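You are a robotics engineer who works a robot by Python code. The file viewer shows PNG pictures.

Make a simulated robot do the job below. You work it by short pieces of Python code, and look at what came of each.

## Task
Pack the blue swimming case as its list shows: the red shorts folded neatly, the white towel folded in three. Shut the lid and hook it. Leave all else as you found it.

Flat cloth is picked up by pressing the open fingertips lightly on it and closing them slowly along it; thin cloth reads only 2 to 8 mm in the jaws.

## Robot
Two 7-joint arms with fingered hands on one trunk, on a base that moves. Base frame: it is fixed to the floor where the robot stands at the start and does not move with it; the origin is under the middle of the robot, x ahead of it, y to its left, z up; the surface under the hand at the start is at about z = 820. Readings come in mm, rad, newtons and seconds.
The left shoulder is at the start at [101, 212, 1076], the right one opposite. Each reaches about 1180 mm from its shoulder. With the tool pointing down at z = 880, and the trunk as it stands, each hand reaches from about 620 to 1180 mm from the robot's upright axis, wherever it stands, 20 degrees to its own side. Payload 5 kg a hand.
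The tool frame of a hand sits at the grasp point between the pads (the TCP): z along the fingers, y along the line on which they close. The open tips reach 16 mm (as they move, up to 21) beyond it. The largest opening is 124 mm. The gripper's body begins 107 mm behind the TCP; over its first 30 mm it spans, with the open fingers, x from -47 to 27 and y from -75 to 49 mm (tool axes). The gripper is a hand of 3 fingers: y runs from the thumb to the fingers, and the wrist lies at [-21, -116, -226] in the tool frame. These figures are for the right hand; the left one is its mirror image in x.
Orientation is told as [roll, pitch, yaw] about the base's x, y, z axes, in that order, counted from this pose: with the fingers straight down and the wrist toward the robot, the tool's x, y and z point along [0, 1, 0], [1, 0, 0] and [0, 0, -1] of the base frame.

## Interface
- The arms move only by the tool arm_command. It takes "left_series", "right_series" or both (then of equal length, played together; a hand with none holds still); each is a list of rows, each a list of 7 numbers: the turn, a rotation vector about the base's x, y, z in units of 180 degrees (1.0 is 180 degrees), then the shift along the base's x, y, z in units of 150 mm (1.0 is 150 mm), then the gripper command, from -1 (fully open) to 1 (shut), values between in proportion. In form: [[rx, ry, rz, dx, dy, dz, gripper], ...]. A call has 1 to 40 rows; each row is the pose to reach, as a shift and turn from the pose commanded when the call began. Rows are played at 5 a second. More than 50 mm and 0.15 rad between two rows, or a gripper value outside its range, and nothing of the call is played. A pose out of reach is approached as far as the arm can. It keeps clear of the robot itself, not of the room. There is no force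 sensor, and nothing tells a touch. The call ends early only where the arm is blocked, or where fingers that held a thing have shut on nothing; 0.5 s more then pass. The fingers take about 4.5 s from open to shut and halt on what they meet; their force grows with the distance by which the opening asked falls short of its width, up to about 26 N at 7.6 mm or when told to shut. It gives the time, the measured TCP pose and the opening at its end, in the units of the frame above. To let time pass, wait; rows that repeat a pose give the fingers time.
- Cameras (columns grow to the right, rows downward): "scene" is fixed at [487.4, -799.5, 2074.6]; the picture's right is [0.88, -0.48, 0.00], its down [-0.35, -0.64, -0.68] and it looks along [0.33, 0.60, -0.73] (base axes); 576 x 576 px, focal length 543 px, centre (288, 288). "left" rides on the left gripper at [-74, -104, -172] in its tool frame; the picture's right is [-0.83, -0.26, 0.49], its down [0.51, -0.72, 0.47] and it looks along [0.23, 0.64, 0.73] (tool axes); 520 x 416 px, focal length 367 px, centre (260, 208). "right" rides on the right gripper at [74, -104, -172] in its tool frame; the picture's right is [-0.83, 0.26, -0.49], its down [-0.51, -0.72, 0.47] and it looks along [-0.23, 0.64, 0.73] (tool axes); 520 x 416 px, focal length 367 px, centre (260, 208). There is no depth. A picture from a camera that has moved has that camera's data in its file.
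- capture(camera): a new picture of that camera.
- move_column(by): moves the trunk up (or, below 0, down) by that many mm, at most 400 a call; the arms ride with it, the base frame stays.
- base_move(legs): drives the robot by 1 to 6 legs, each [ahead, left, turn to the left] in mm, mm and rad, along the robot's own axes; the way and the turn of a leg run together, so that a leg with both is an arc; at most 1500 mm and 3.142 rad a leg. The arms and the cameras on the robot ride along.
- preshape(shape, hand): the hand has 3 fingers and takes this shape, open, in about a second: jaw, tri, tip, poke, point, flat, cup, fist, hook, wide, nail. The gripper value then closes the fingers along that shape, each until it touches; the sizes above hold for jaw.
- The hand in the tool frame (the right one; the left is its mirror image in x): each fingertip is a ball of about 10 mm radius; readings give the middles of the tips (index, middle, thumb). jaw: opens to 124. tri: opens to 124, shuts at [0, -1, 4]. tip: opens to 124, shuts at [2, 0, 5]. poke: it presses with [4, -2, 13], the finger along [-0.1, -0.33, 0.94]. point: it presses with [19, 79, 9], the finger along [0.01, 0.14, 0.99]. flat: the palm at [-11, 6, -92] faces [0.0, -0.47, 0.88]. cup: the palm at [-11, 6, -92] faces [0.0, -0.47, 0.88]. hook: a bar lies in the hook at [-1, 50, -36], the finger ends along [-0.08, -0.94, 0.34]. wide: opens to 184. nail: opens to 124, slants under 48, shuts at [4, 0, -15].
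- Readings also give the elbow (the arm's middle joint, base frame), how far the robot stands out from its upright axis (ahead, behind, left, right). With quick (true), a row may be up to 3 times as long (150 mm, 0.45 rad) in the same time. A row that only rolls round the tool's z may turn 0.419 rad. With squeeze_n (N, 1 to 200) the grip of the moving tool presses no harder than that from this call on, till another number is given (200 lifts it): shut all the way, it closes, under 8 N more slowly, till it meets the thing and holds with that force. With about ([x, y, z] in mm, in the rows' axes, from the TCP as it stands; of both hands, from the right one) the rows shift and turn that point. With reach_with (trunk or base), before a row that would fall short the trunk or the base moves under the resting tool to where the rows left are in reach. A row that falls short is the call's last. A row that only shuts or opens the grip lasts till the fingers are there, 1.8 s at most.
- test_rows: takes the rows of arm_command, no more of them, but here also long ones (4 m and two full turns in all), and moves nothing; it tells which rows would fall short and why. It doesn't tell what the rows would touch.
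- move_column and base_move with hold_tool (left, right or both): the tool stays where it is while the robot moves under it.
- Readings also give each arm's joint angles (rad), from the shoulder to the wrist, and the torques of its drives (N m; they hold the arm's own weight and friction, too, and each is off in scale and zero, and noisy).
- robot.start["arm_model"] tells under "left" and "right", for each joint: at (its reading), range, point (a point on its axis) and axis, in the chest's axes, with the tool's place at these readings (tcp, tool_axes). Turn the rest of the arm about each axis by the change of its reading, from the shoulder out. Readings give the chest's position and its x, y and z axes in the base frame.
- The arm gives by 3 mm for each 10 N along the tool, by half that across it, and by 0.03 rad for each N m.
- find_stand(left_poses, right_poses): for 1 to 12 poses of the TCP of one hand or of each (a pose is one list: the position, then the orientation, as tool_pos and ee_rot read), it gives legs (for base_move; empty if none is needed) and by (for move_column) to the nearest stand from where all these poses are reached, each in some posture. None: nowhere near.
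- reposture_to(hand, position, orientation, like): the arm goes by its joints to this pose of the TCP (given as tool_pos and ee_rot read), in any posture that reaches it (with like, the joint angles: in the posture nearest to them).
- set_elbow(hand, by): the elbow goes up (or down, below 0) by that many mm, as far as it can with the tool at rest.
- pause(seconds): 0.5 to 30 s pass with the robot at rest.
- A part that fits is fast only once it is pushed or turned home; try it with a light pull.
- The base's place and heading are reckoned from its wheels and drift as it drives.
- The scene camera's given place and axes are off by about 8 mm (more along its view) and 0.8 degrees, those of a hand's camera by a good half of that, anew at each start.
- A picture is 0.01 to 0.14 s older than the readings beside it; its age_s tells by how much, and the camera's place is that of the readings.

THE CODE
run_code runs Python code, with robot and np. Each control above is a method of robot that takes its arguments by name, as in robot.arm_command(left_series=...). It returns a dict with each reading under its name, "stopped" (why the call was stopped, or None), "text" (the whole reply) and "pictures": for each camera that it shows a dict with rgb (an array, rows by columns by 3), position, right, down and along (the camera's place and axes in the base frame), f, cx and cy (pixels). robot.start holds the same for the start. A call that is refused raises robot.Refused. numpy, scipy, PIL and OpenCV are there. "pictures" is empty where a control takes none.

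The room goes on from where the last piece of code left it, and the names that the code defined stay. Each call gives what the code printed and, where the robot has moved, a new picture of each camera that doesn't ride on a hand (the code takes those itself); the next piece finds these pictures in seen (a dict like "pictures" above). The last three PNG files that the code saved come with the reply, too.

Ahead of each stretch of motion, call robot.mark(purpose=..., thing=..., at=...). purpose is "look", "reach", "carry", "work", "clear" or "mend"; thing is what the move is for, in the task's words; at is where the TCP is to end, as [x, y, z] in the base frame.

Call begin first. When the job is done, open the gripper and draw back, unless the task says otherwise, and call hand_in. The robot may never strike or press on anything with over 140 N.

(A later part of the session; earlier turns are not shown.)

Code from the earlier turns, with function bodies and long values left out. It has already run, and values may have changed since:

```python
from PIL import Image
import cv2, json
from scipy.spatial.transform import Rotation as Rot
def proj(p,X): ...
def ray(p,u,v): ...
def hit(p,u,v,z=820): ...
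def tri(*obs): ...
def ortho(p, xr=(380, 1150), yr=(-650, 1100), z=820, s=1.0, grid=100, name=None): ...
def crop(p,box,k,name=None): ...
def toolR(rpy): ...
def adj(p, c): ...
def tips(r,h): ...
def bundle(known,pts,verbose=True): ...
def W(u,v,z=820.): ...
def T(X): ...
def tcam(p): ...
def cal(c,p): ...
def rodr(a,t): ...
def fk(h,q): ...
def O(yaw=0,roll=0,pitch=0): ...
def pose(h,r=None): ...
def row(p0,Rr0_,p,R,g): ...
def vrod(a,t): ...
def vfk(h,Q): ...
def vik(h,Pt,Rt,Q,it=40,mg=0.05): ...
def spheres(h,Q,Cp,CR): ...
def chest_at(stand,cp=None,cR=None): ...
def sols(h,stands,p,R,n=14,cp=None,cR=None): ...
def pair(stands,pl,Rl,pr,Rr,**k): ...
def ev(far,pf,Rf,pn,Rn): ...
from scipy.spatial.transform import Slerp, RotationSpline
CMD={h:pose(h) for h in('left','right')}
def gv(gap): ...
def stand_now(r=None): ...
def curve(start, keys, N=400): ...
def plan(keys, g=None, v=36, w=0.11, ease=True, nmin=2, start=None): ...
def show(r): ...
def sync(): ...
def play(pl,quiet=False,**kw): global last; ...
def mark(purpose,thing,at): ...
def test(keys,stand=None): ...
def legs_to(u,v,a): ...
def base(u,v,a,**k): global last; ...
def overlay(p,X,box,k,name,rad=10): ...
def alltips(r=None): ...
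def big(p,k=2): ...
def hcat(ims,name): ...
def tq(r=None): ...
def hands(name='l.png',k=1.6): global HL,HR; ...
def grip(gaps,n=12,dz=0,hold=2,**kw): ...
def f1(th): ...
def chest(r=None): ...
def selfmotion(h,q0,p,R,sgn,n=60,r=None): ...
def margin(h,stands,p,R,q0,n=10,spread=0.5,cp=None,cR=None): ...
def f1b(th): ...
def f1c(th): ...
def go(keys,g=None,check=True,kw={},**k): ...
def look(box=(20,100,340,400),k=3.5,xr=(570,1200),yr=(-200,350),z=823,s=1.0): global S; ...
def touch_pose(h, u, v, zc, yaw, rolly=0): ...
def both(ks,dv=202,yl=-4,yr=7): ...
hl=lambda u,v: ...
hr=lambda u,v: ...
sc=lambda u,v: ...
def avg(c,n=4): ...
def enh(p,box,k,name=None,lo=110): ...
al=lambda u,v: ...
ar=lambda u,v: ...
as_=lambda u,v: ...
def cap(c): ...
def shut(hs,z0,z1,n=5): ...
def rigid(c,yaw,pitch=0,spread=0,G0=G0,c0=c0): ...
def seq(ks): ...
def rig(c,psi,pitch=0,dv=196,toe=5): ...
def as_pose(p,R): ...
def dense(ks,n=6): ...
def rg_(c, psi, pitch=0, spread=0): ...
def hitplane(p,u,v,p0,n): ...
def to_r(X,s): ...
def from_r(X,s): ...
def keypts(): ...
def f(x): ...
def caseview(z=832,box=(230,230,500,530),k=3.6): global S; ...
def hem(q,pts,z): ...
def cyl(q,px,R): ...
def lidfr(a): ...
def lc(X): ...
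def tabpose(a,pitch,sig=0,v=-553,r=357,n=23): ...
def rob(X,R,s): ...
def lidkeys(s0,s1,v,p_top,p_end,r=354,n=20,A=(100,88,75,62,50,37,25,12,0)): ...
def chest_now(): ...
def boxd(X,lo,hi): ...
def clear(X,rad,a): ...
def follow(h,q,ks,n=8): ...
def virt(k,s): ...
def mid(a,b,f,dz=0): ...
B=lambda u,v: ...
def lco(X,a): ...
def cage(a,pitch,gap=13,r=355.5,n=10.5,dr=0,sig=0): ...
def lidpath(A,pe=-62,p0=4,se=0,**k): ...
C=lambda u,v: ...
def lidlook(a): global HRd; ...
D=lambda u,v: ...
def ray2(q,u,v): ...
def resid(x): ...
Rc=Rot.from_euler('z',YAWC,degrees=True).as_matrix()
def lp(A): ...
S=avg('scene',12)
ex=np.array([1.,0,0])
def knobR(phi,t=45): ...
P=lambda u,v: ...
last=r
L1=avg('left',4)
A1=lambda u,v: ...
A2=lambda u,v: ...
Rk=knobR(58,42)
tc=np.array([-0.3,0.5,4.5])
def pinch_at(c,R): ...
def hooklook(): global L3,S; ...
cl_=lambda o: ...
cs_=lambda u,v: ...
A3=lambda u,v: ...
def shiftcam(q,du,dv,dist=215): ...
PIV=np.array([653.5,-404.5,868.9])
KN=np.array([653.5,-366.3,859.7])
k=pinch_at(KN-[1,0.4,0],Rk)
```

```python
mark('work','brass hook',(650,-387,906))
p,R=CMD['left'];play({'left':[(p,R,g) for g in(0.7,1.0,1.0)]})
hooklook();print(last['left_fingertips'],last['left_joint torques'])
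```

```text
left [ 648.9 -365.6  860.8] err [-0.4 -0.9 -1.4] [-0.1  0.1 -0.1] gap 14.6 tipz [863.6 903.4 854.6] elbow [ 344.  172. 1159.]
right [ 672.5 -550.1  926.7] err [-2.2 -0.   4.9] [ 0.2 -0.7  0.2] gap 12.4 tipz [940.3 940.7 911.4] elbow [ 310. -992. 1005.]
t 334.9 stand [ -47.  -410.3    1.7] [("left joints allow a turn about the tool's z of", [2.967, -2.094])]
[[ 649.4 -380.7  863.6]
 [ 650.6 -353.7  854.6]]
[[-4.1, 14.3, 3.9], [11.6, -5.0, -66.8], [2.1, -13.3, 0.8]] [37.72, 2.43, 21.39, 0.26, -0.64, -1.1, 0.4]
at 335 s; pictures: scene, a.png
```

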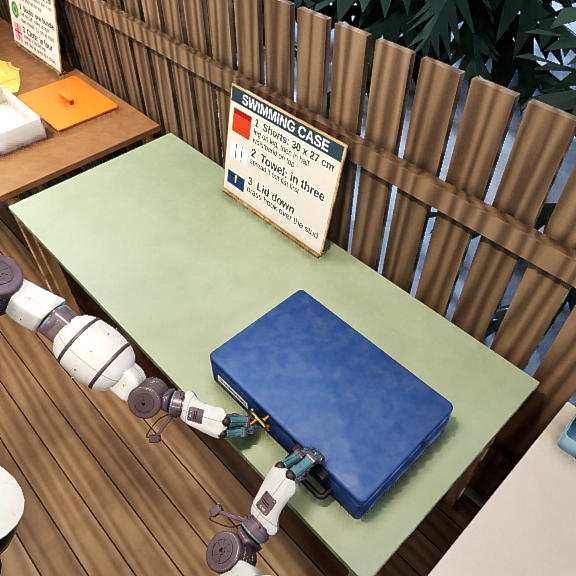

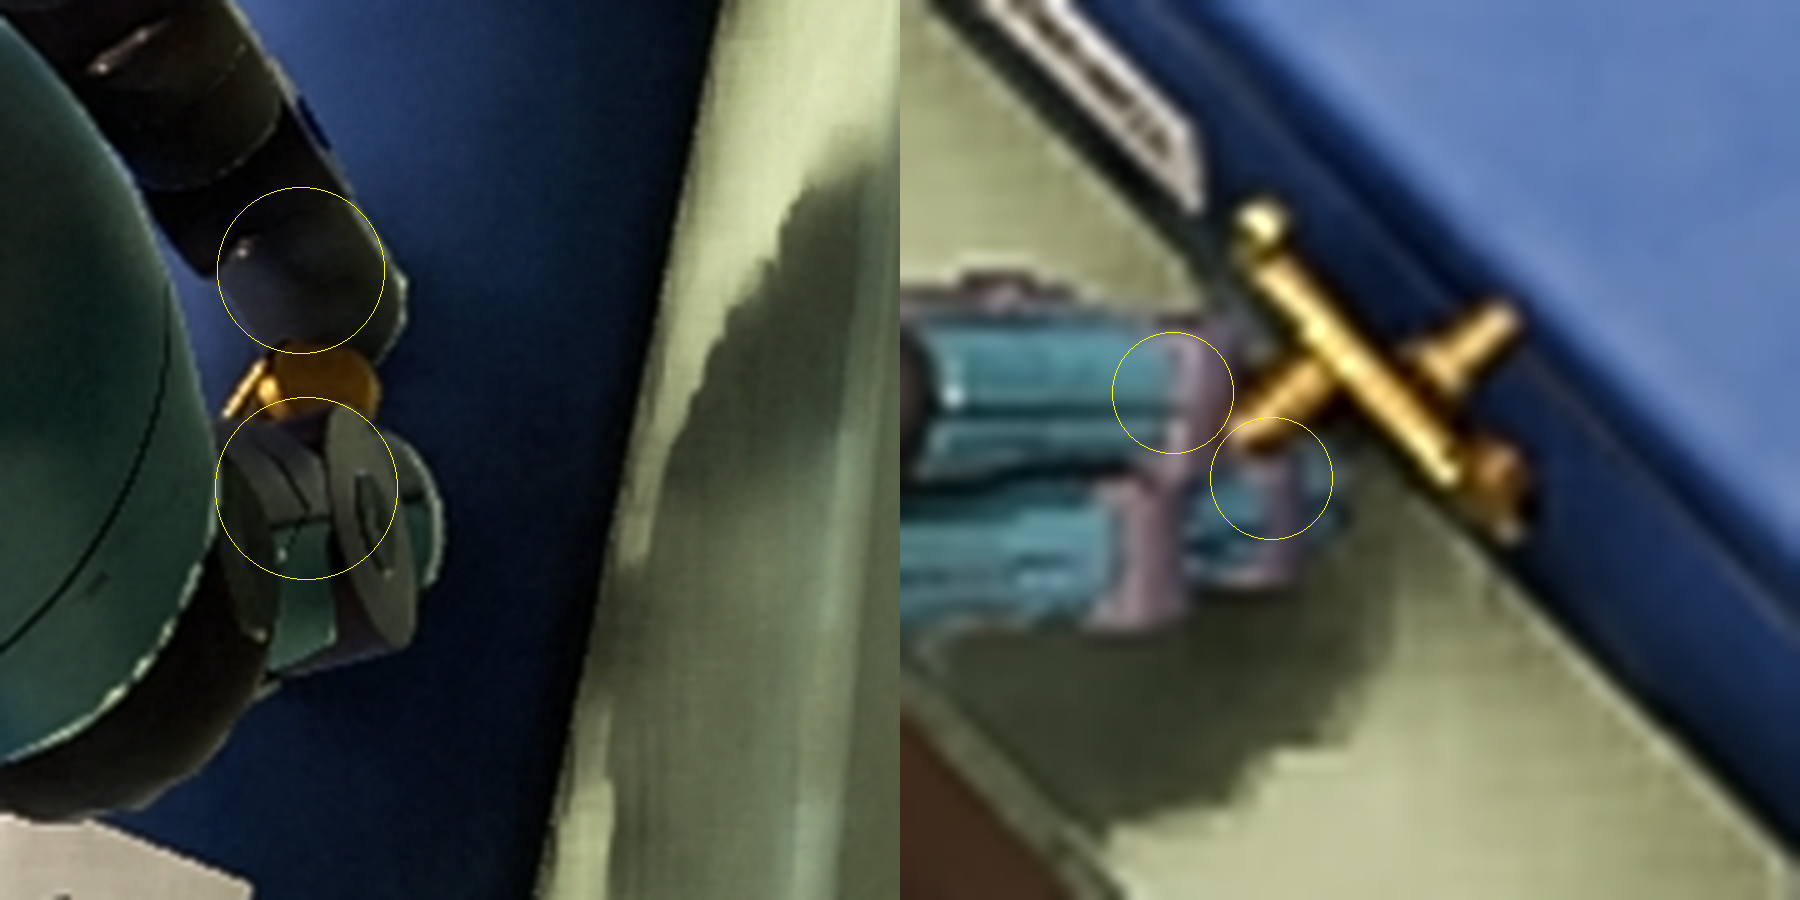

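```python
K0p,K0R=CMD['left'];gp=np.array([650.4,-366.6,860.0]);off=K0R.T@(gp-K0p);ax=Rc@ex
def turn(d,k,du=0,dphi=None):
    Rr=Rot.from_rotvec(ax*np.radians(d)).as_matrix();Rh=Rot.from_rotvec(ax*np.radians(d*k if dphi is None else dphi)).as_matrix()@K0R
    g=PIV+Rr@(gp-PIV)+ax*du;return g-Rh@off,Rh
for k in(1,0.8,0.6,0.45):
    print(k,test({'left':[turn(d,k) for d in range(8,89,8)]})[0][:260])
```

```text
1 left hand would fall short: row 9, 10, 11 (row 9: joint 2 at its end (1 is at the shoulder); short by 4.0 mm and 0.07 rad; another posture of the arm reaches the last pose; with reach_with the robot looks for a place from which the rows are in reach)
0.8 left hand would fall short: row 11 (row 11: joint 2 at its end (1 is at the shoulder); short by 5.0 mm and 0.087 rad; another posture of the arm reaches the last pose; with reach_with the robot looks for a place from which the rows are in reach)
0.6 every row is in reach
0.45 every row is in reach
at 335 s; pictures: scene
```

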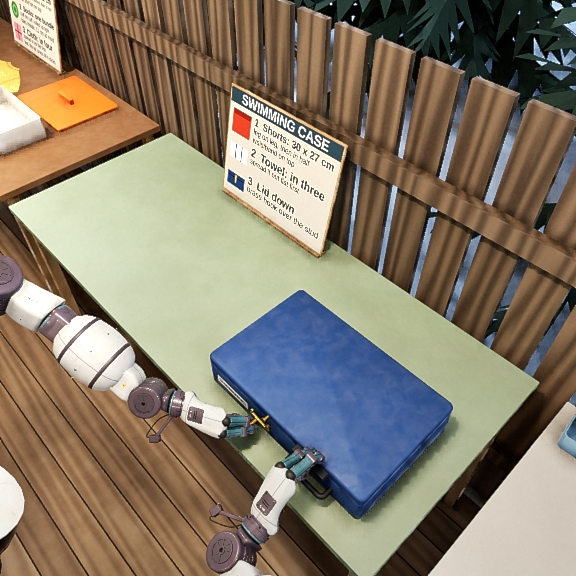

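```python
rollf=lambda d:float(np.interp(d,[0,40,84],[0,38,58]))
go({'left':[turn(d,0,du=min(1.5,d/10),dphi=rollf(d)) for d in range(5,41,5)]},v=5,w=0.07)
hooklook();tq();print(last['left_joint angles'])
```

```text
left [ 650.1 -368.5  886.5] err [-0.9  1.1 -2.9] [ 0.2  0.3 -0.1] gap 13.6 tipz [880.2 944.  886.7] elbow [ 398.   57. 1341.]
right [ 672.6 -549.9  926.7] err [-2.1  0.2  4.9] [ 0.2 -0.6  0.2] gap 12.4 tipz [940.3 940.7 912.1] elbow [ 310. -992. 1007.]
t 337.8 stand [ -46.9 -410.3    1.7] [("left joints allow a turn about the tool's z of", [0.175, -1.571])]
[[ 651.  -380.8  880.2]
 [ 651.4 -353.3  886.7]]
   left [43.72, 4.54, 21.38, -4.52, -1.98, -0.17, 0.14] [[-3.2, 13.0, 3.8], [12.1, -2.8, -72.1], [0.1, -15.1, 2.3]]
   right [34.31, 3.07, 12.02, 4.25, 1.5, 1.09, 0.28] [[7.9, 16.6, 6.2], [-16.4, 16.9, 5.6], [-1.3, -14.8, 1.9]]
[-0.457, 2.562, 0.714, 2.217, 0.227, -0.525, 0.684]
at 338 s; pictures: scene, a.png
```

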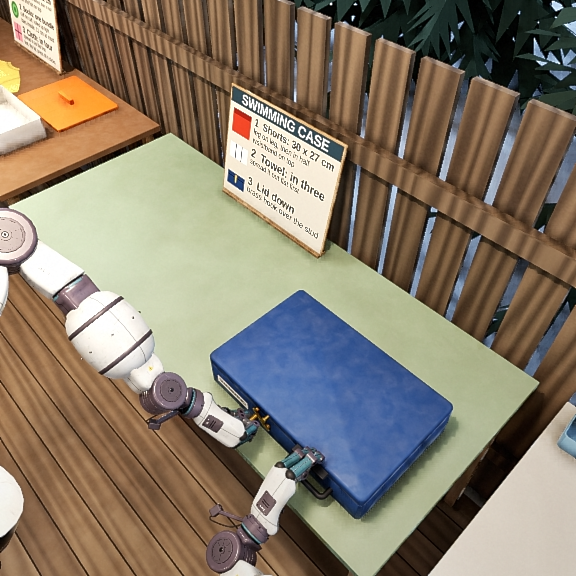

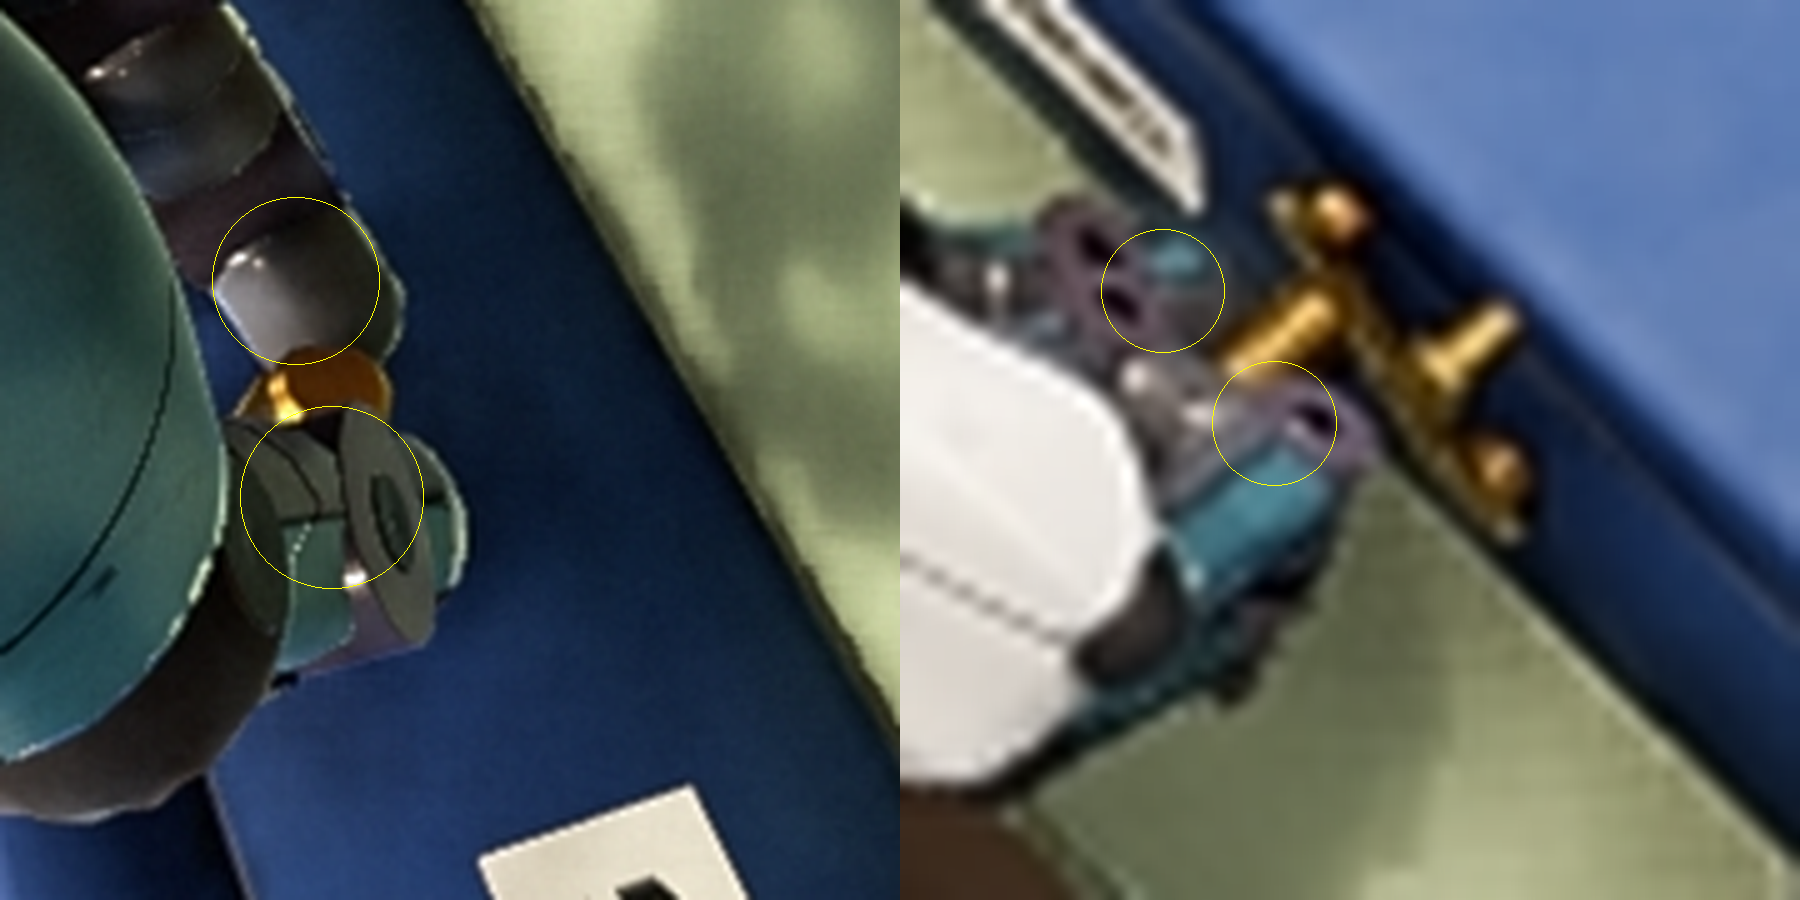

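```python
for fin in(58,50,44,38,30):
    print(fin,test({'left':[turn(d,0,du=1.5,dphi=np.interp(d,[40,88],[38,fin])) for d in range(44,93,4)]})[0][:200])
Cp,CR=chest_now();qL=np.array(last['left_joint angles'])
for fin in(56,46,38):
  for q,ok in follow('left',qL,[turn(d,0,du=1.5,dphi=np.interp(d,[40,88],[38,fin])) for d in(56,72,88)]):
    X,rad=spheres('left',q[None],Cp,CR);print(fin,ok,q.round(2),'elbow',X[0,3].round(0))
```

```text
58 every row is in reach
50 every row is in reach
44 every row is in reach
38 every row is in reach
30 every row is in reach
56 False [-0.52  2.54  0.85  2.21  0.53 -0.62  0.34] elbow [ 401.   65. 1320.]
56 False [-0.6   2.54  0.99  2.2   0.73 -0.77  0.09] elbow [ 413.   63. 1294.]
56 False [-0.73  2.54  1.17  2.17  0.84 -0.96 -0.11] elbow [ 429.   61. 1248.]
46 True [-0.49  2.54  0.81  2.22  0.42 -0.58  0.47] elbow [ 397.   66. 1327.]
46 True [-0.53  2.54  0.89  2.21  0.56 -0.63  0.31] elbow [ 403.   65. 1316.]
46 False [-0.59  2.54  0.98  2.2   0.67 -0.72  0.17] elbow [ 412.   63. 1297.]
38 True [-0.48  2.54  0.78  2.22  0.32 -0.54  0.58] elbow [ 395.   67. 1331.]
38 True [-0.49  2.54  0.81  2.22  0.37 -0.56  0.54] elbow [ 397.   66. 1328.]
38 True [-0.52  2.54  0.86  2.21  0.42 -0.58  0.49] elbow [ 401.   65. 1320.]
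at 338 s; pictures: scene
```

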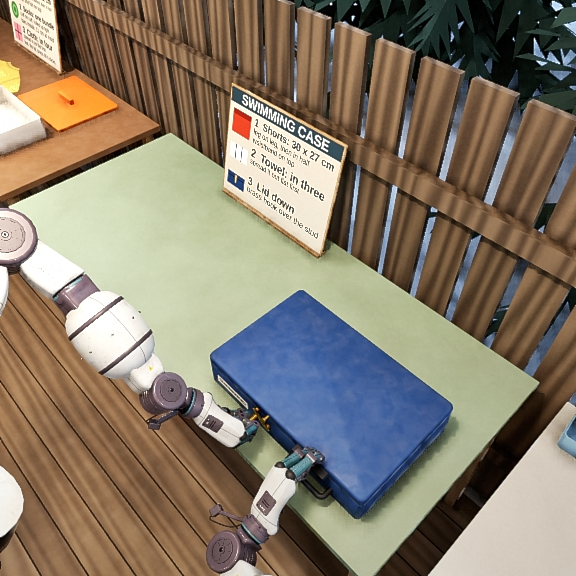

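```python
rollf=lambda d:float(np.interp(d,[40,88],[38,49]))
go({'left':[turn(d,0,du=1.5,dphi=rollf(d)) for d in range(45,81,5)]},v=4.5,w=0.07)
hooklook();tq();print(last['left_joint angles']);big(avg('right',4),2).save('r.png')
```

```text
left [ 653.  -386.   909.1] err [1.5 3.4 1.4] [ 0.2 -0.1  0.2] gap 13.3 tipz [900.9 965.  910.4] elbow [ 412.   55. 1313.]
right [ 672.5 -549.8  926.7] err [-2.2  0.3  4.9] [ 0.2 -0.7  0.2] gap 12.4 tipz [940.3 940.8 912.1] elbow [ 310. -992. 1006.]
t 340.1 stand [ -46.9 -410.3    1.7] [("left joints allow a turn about the tool's z of", [0.698, -1.396])]
[[ 653.4 -394.1  900.9]
 [ 652.8 -368.7  910.4]]
   left [35.43, 7.62, 19.82, -0.97, -0.83, 2.2, 0.69] [[-4.2, 10.0, 4.0], [12.1, -2.8, -72.1], [-2.3, -17.0, 2.5]]
   right [34.37, 2.43, 11.41, 4.54, 1.27, 1.35, 0.35] [[7.9, 16.6, 6.2], [-16.4, 16.9, 5.6], [-1.3, -14.8, 1.9]]
[-0.546, 2.559, 0.935, 2.196, 0.674, -0.705, 0.187]
at 340 s; pictures: scene, a.png, r.png
```

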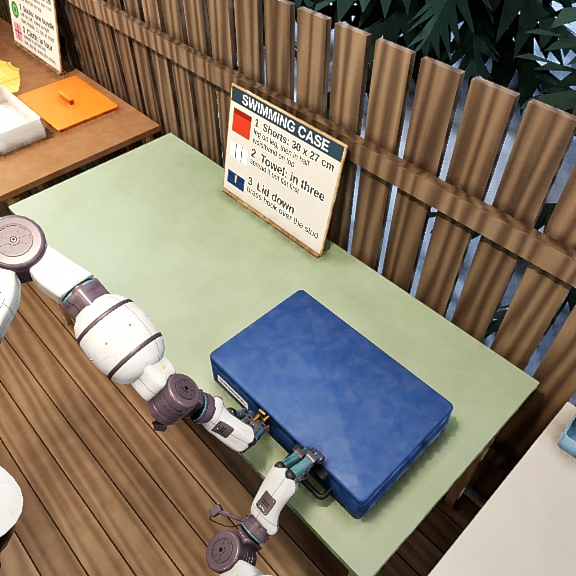

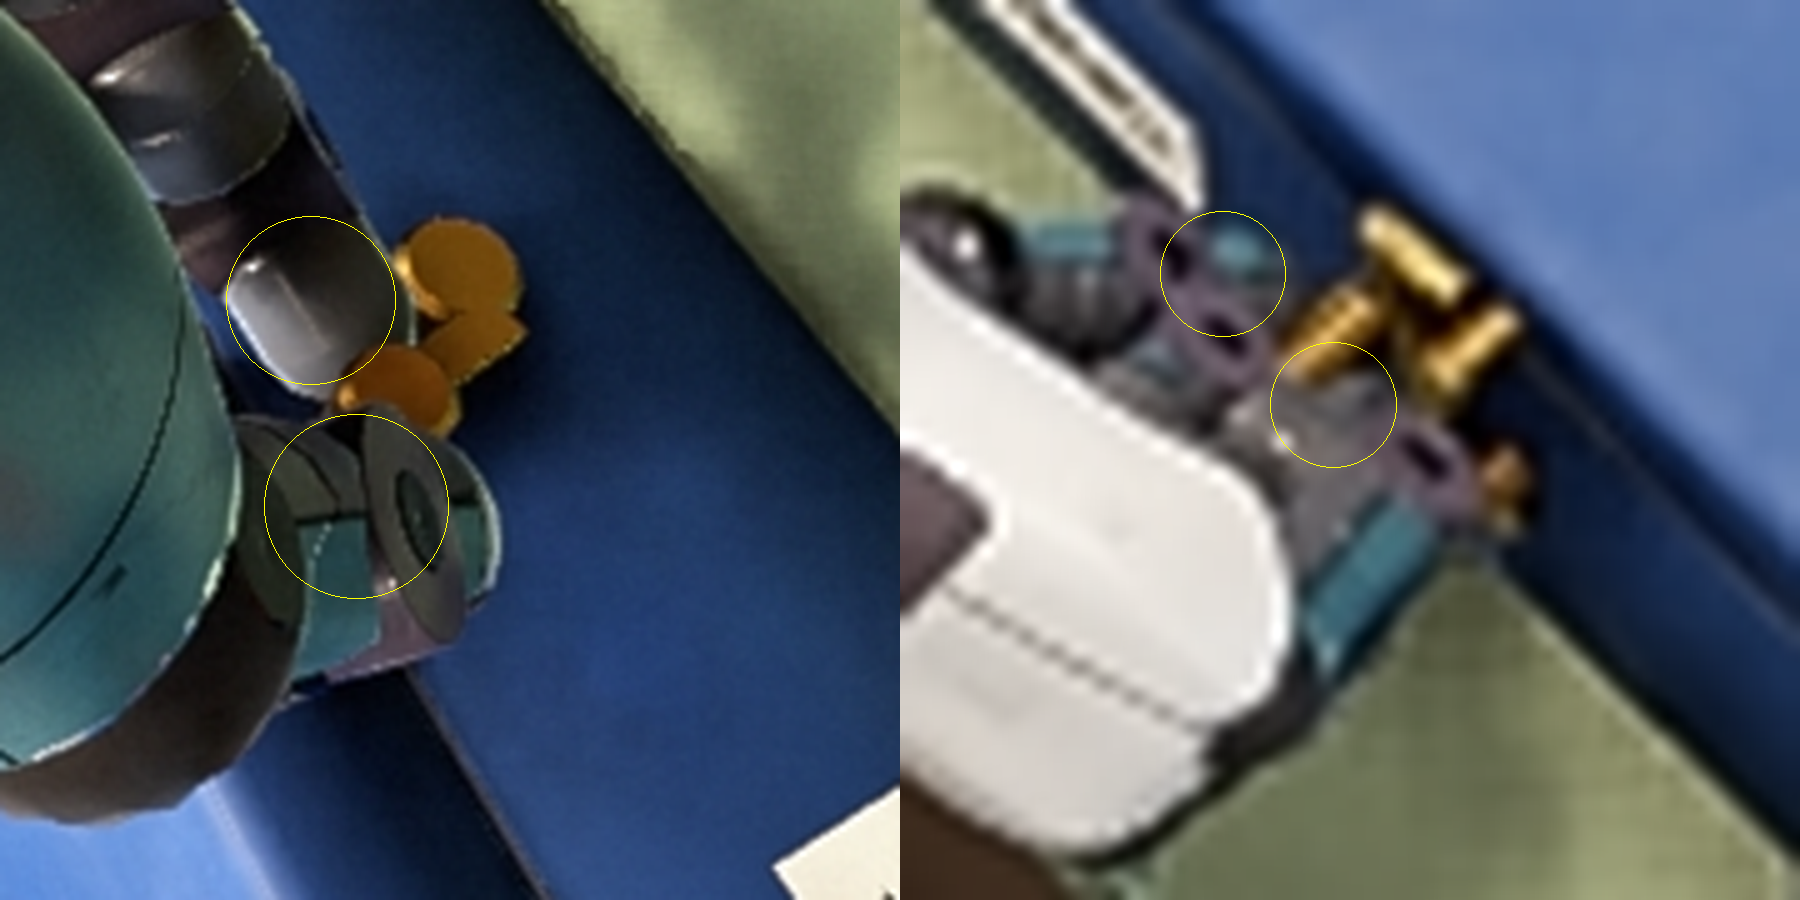

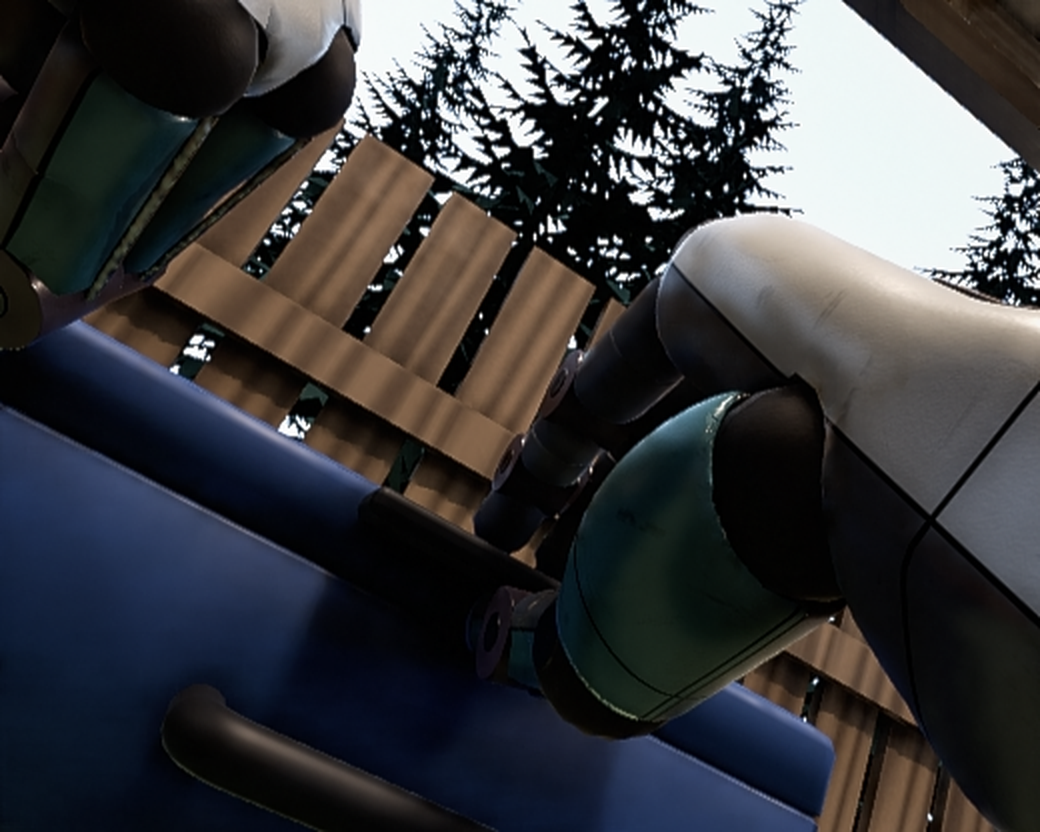

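```python
def knob_at(q,u,v):
    X=hitplane(q,u-5,v-3.8,[647.8,0,0],ex);d=X-PIV;return X.round(1),np.hypot(d[1],d[2]).round(1),np.degrees(np.arctan2(d[2],d[1])).round(1)
print(knob_at(L3,200+396/5,200+397/5),'pivot',hitplane(L3,200+462/5-5,200+268/5-3.8,[670.7,0,0],ex).round(1))
print('scene knob root',hitplane(S,228+(1368-900)/15-1.2,395+300/15-1,[670,0,0],ex).round(1))
def turn2(d,dr):
    p,R=turn(d,0,du=1.5,dphi=rollf(min(d,88)));g=p+R@off-PIV;g[0]=0;return p+g/np.linalg.norm(g)*dr,R
go({'left':[turn2(d,dr) for d,dr in[(84,-0.7),(88,-1.5),(92,-2),(95,-2.3)]]},v=3.5,w=0.07)
hooklook();tq()
```

```text
(array([ 647.8, -379.7,  902.9]), np.float64(42.1), np.float64(53.9)) pivot [ 670.7 -403.1  870.9]
scene knob root [ 670. -379.  899.]
left [ 651.7 -395.5  912.2] err [-0.1  4.1  4.1] [ 0.4 -0.3  0.4] gap 14.3 tipz [904.8 967.4 914.7] elbow [ 422.   56. 1285.]
right [ 672.5 -549.7  927.1] err [-2.2  0.4  5.3] [ 0.2 -0.7  0.2] gap 12.4 tipz [940.7 941.2 912.5] elbow [ 310. -992. 1006.]
t 341.4 stand [ -47.  -410.3    1.7] [("left joints allow a turn about the tool's z of", [0.524, -1.222])]
[[ 651.5 -402.6  904.8]
 [ 652.5 -377.9  914.7]]
   left [32.49, 8.85, 18.68, -0.84, -0.4, 2.64, 0.87] [[-4.0, 9.0, 3.0], [12.1, -2.8, -72.1], [-1.1, -17.5, 3.0]]
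   right [34.56, 2.92, 11.85, 6.33, 0.89, 1.46, 0.31] [[7.9, 16.6, 6.2], [-16.4, 16.9, 5.6], [-1.3, -14.8, 1.9]]
at 341 s; pictures: scene, a.png
```

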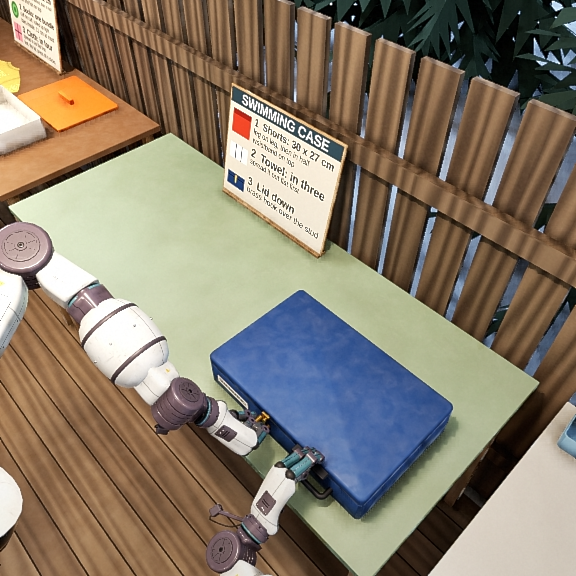

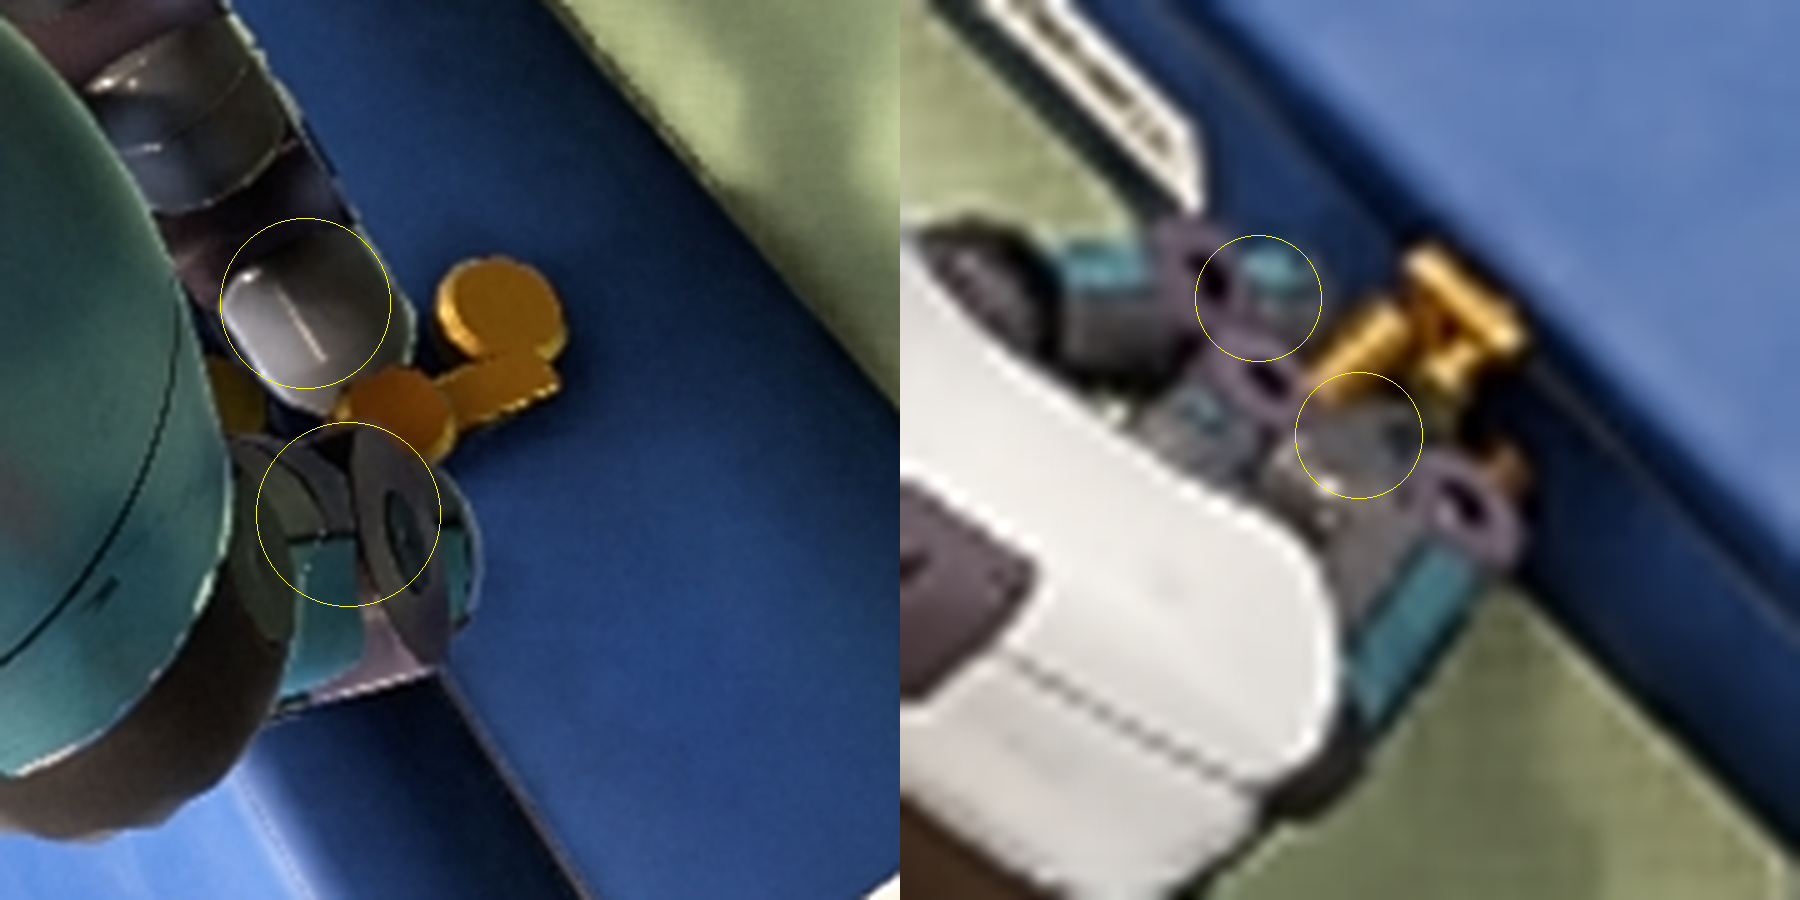

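```python
print(knob_at(L3,200+395/5,200+418/5),'pivot',hitplane(L3,200+504/5-5,200+307/5-3.8,[670.7,0,0],ex).round(1))
Sa=S;La=L3
p,R=CMD['left'];go({'left':[(p+[0,-4,1.8],R)]},v=2.5)
hooklook();tq()
hcat([crop(Sa,(250,405,280,435),25),crop(S,(250,405,280,435),25)],'l.png')
```

```text
(array([ 647.8, -387.1,  907. ]), np.float64(41.9), np.float64(65.4)) pivot [ 670.7 -403.7  871. ]
left [ 652.1 -399.6  914. ] err [0.4 4.1 4.1] [ 0.3 -0.3  0.3] gap 13.3 tipz [906.  969.3 916.7] elbow [ 425.   70. 1244.]
right [ 672.5 -549.8  927.2] err [-2.2  0.3  5.4] [ 0.2 -0.7  0.2] gap 12.4 tipz [940.8 941.3 912.6] elbow [ 310. -992. 1007.]
t 342.7 stand [ -46.9 -410.3    1.7] [("left joints allow a turn about the tool's z of", [0.524, -1.222])]
[[ 649.4 -402.5  906. ]
 [ 653.2 -378.7  916.7]]
   left [31.82, 8.63, 18.11, -0.48, 0.06, 2.68, 0.77] [[-6.9, 5.1, 2.4], [12.1, -2.8, -72.1], [-1.5, -20.7, 3.8]]
   right [33.94, 2.72, 11.75, 5.76, 1.1, 1.23, 0.41] [[7.9, 16.6, 6.2], [-16.4, 16.9, 5.6], [-1.3, -14.8, 1.9]]
at 343 s; pictures: scene, a.png, l.png
```

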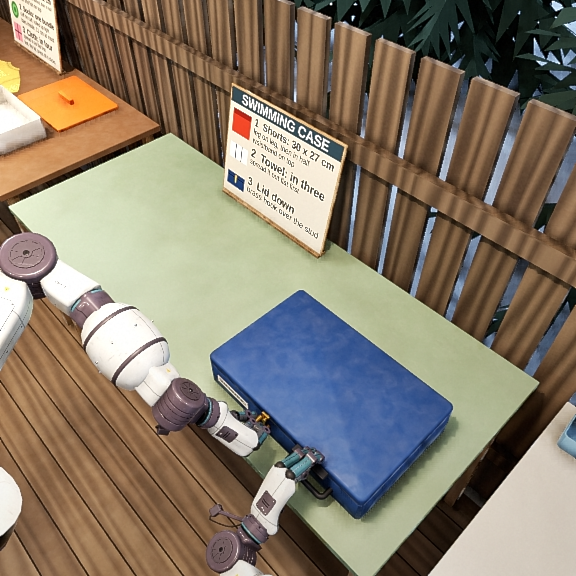

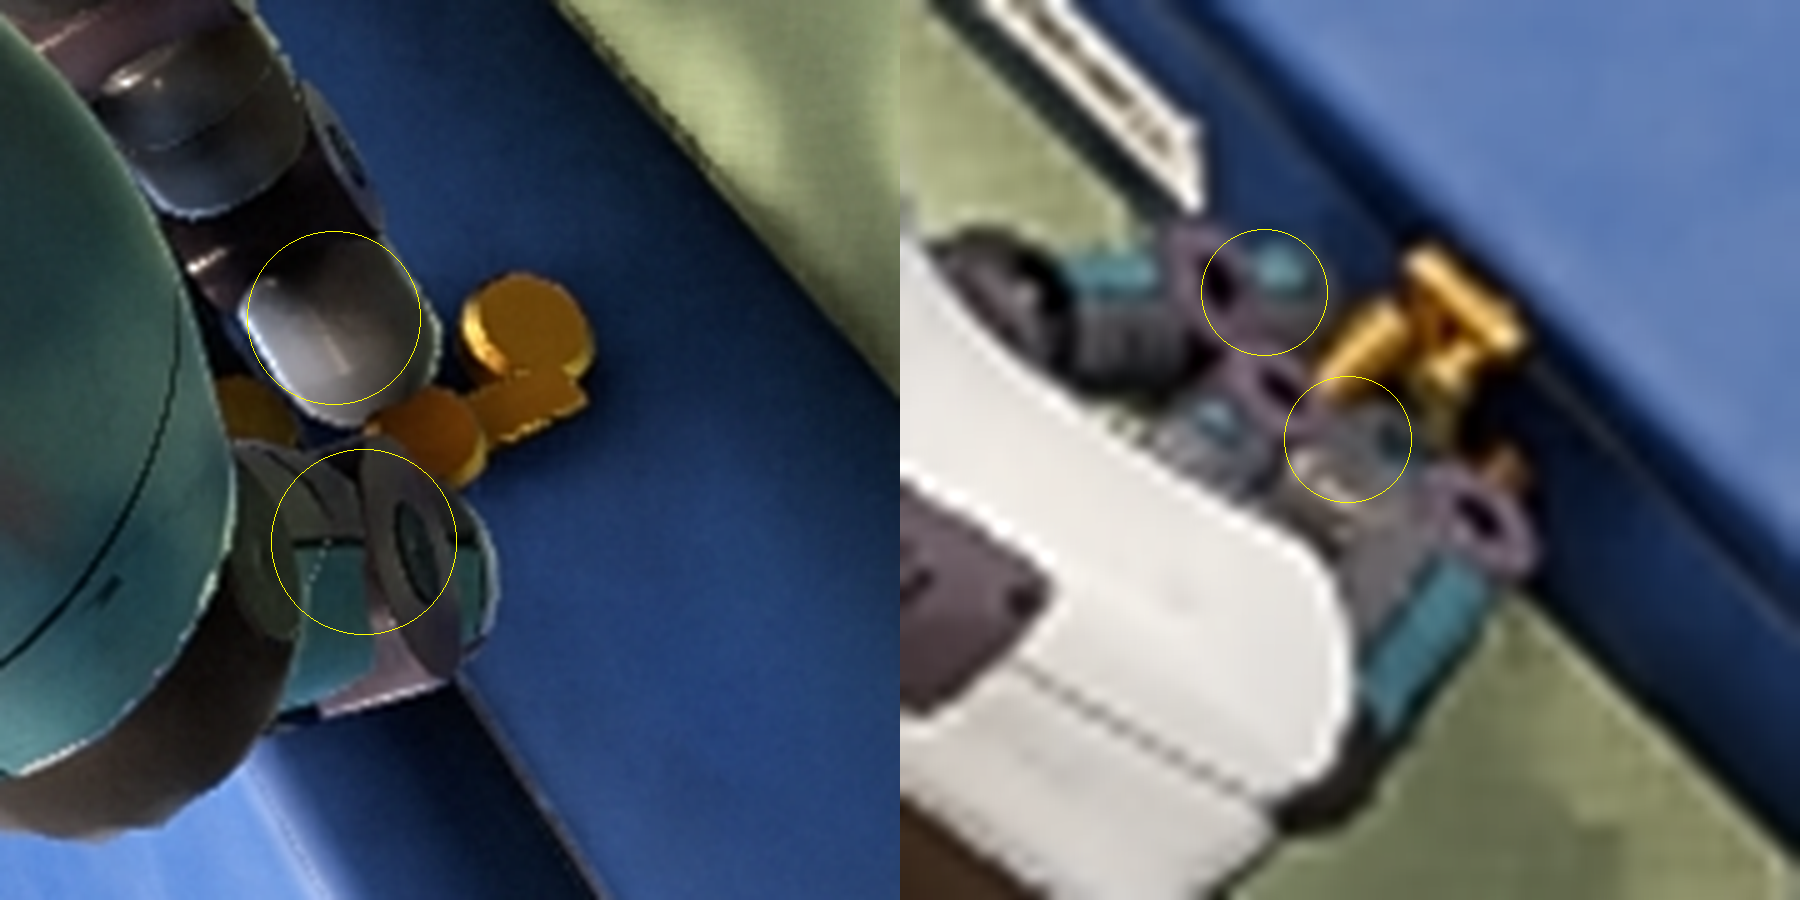

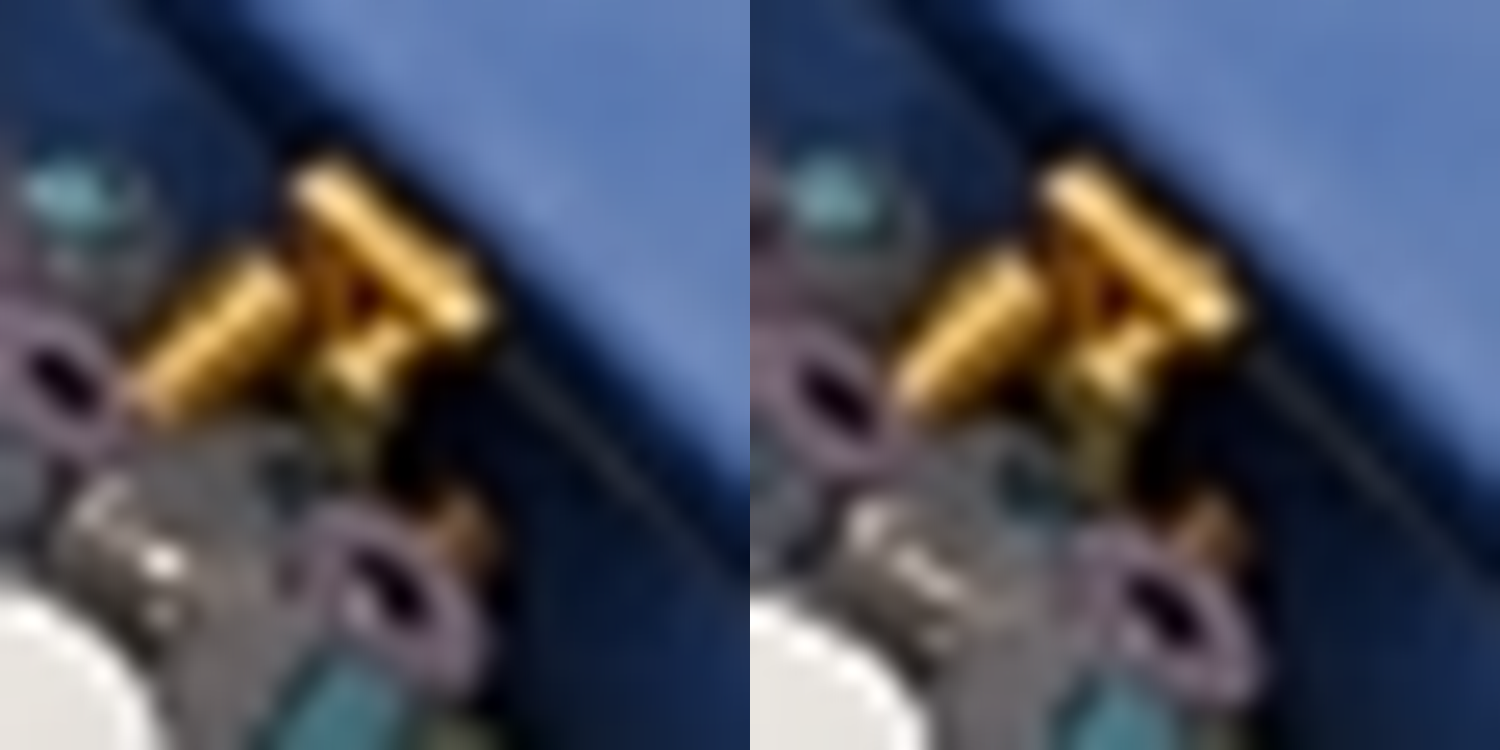

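```python
p,R=CMD['left'];mark('clear','brass hook',(560,-340,985))
play({'left':[(p+np.array([0,1,0.3])*d,R,g) for d,g in[(1,0.85),(2.5,gv(18)),(4,gv(27)),(6,gv(34)),(7,gv(34))]]},quiet=True)
p,R=CMD['left'];print(last['left_fingertips'])
Rv=knobR(68,40)
go({'left':[(p+[-24,3,12],R),(np.array([590,-365,945.]),Slerp([0,1],Rot.from_matrix([R,Rv]))(0.5).as_matrix()),(np.array([555,-335,975.]),Rv)]},g={'left':[gv(40),gv(55),gv(70)]},v=16,w=0.09)
L4=avg('left',6);S=avg('scene',10);big(L4,2).save('l.png');crop(S,(240,400,285,445),18,'a.png')
```

```text
[[-1.9, 26.7, 5.1], [11.5, -4.5, -61.9], [-1.2, -28.4, 2.9]]
left [ 555.6 -334.2  975.2] err [0.6 0.8 0.2] [ 0.3 -0.  -0.1] gap 68.2 tipz [ 988.6 1015.8  955.7] elbow [ 242.  238. 1158.]
right [ 672.5 -550.   927. ] err [-2.2  0.1  5.2] [ 0.2 -0.7  0.3] gap 12.4 tipz [940.6 941.  911.6] elbow [ 310. -992. 1006.]
t 347.0 stand [ -46.9 -410.3    1.7] [("left joints allow a turn about the tool's z of", [0.873, -0.175])]
at 347 s; pictures: scene, l.png, a.png
```

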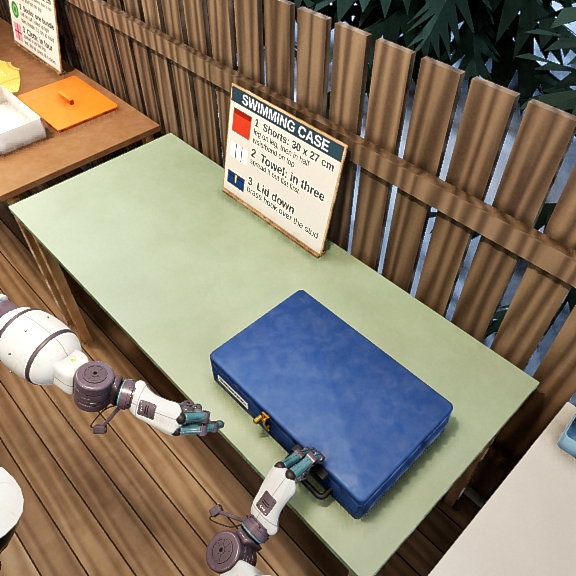

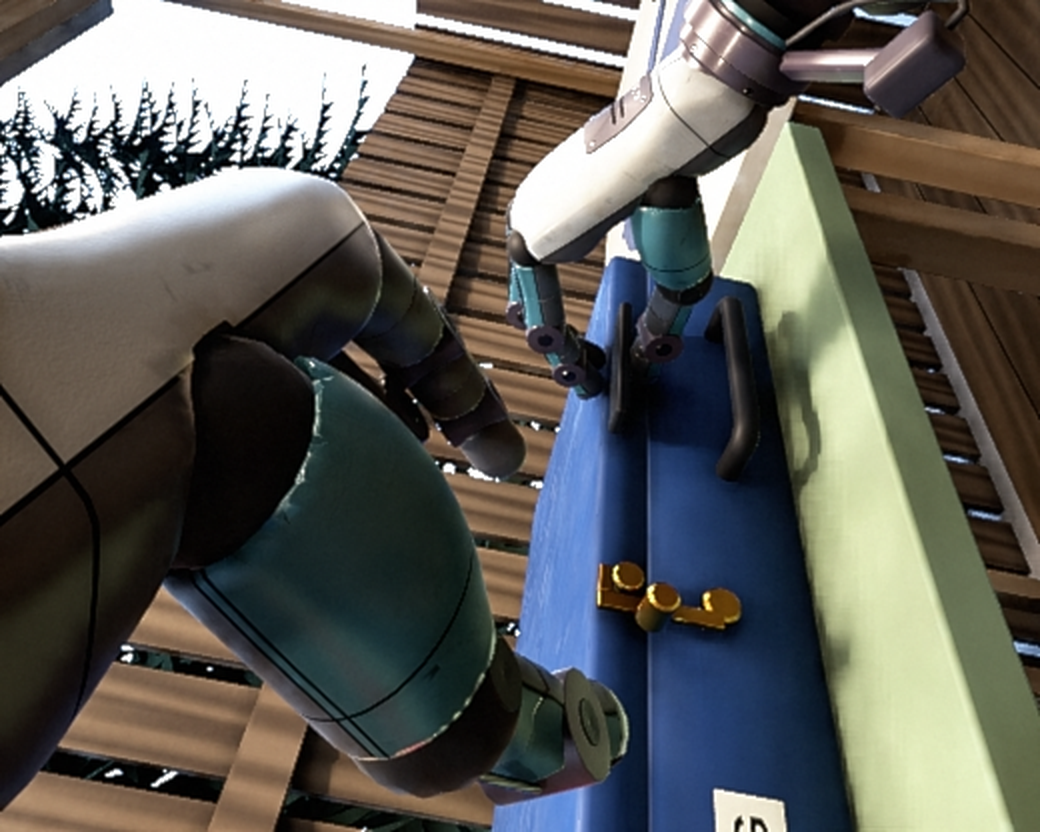

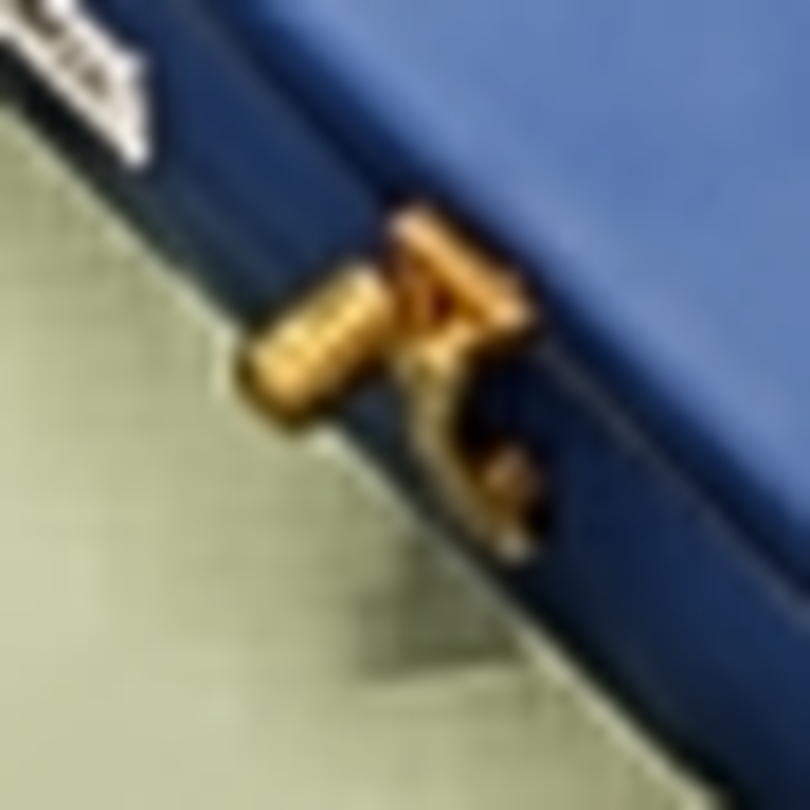

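```python
def front(q,u,vr=(-330,-450),zr=(835,945),s=7):
    vs=np.linspace(vr[0],vr[1],int(abs(vr[1]-vr[0])*s));zs=np.linspace(zr[1],zr[0],int((zr[1]-zr[0])*s))
    Z,V=np.meshgrid(zs,vs,indexing='ij');uv,_=proj(q,np.stack([np.full_like(V,u),V,Z],-1));uv=uv+[5,3.8]
    return Image.fromarray(cv2.remap(np.ascontiguousarray(q['rgb']),(uv[...,0]-.5).astype(np.float32),(uv[...,1]-.5).astype(np.float32),cv2.INTER_CUBIC))
hcat([front(L1,670),front(L4,670)],'a.png')
```

```text
at 347 s; pictures: a.png
```

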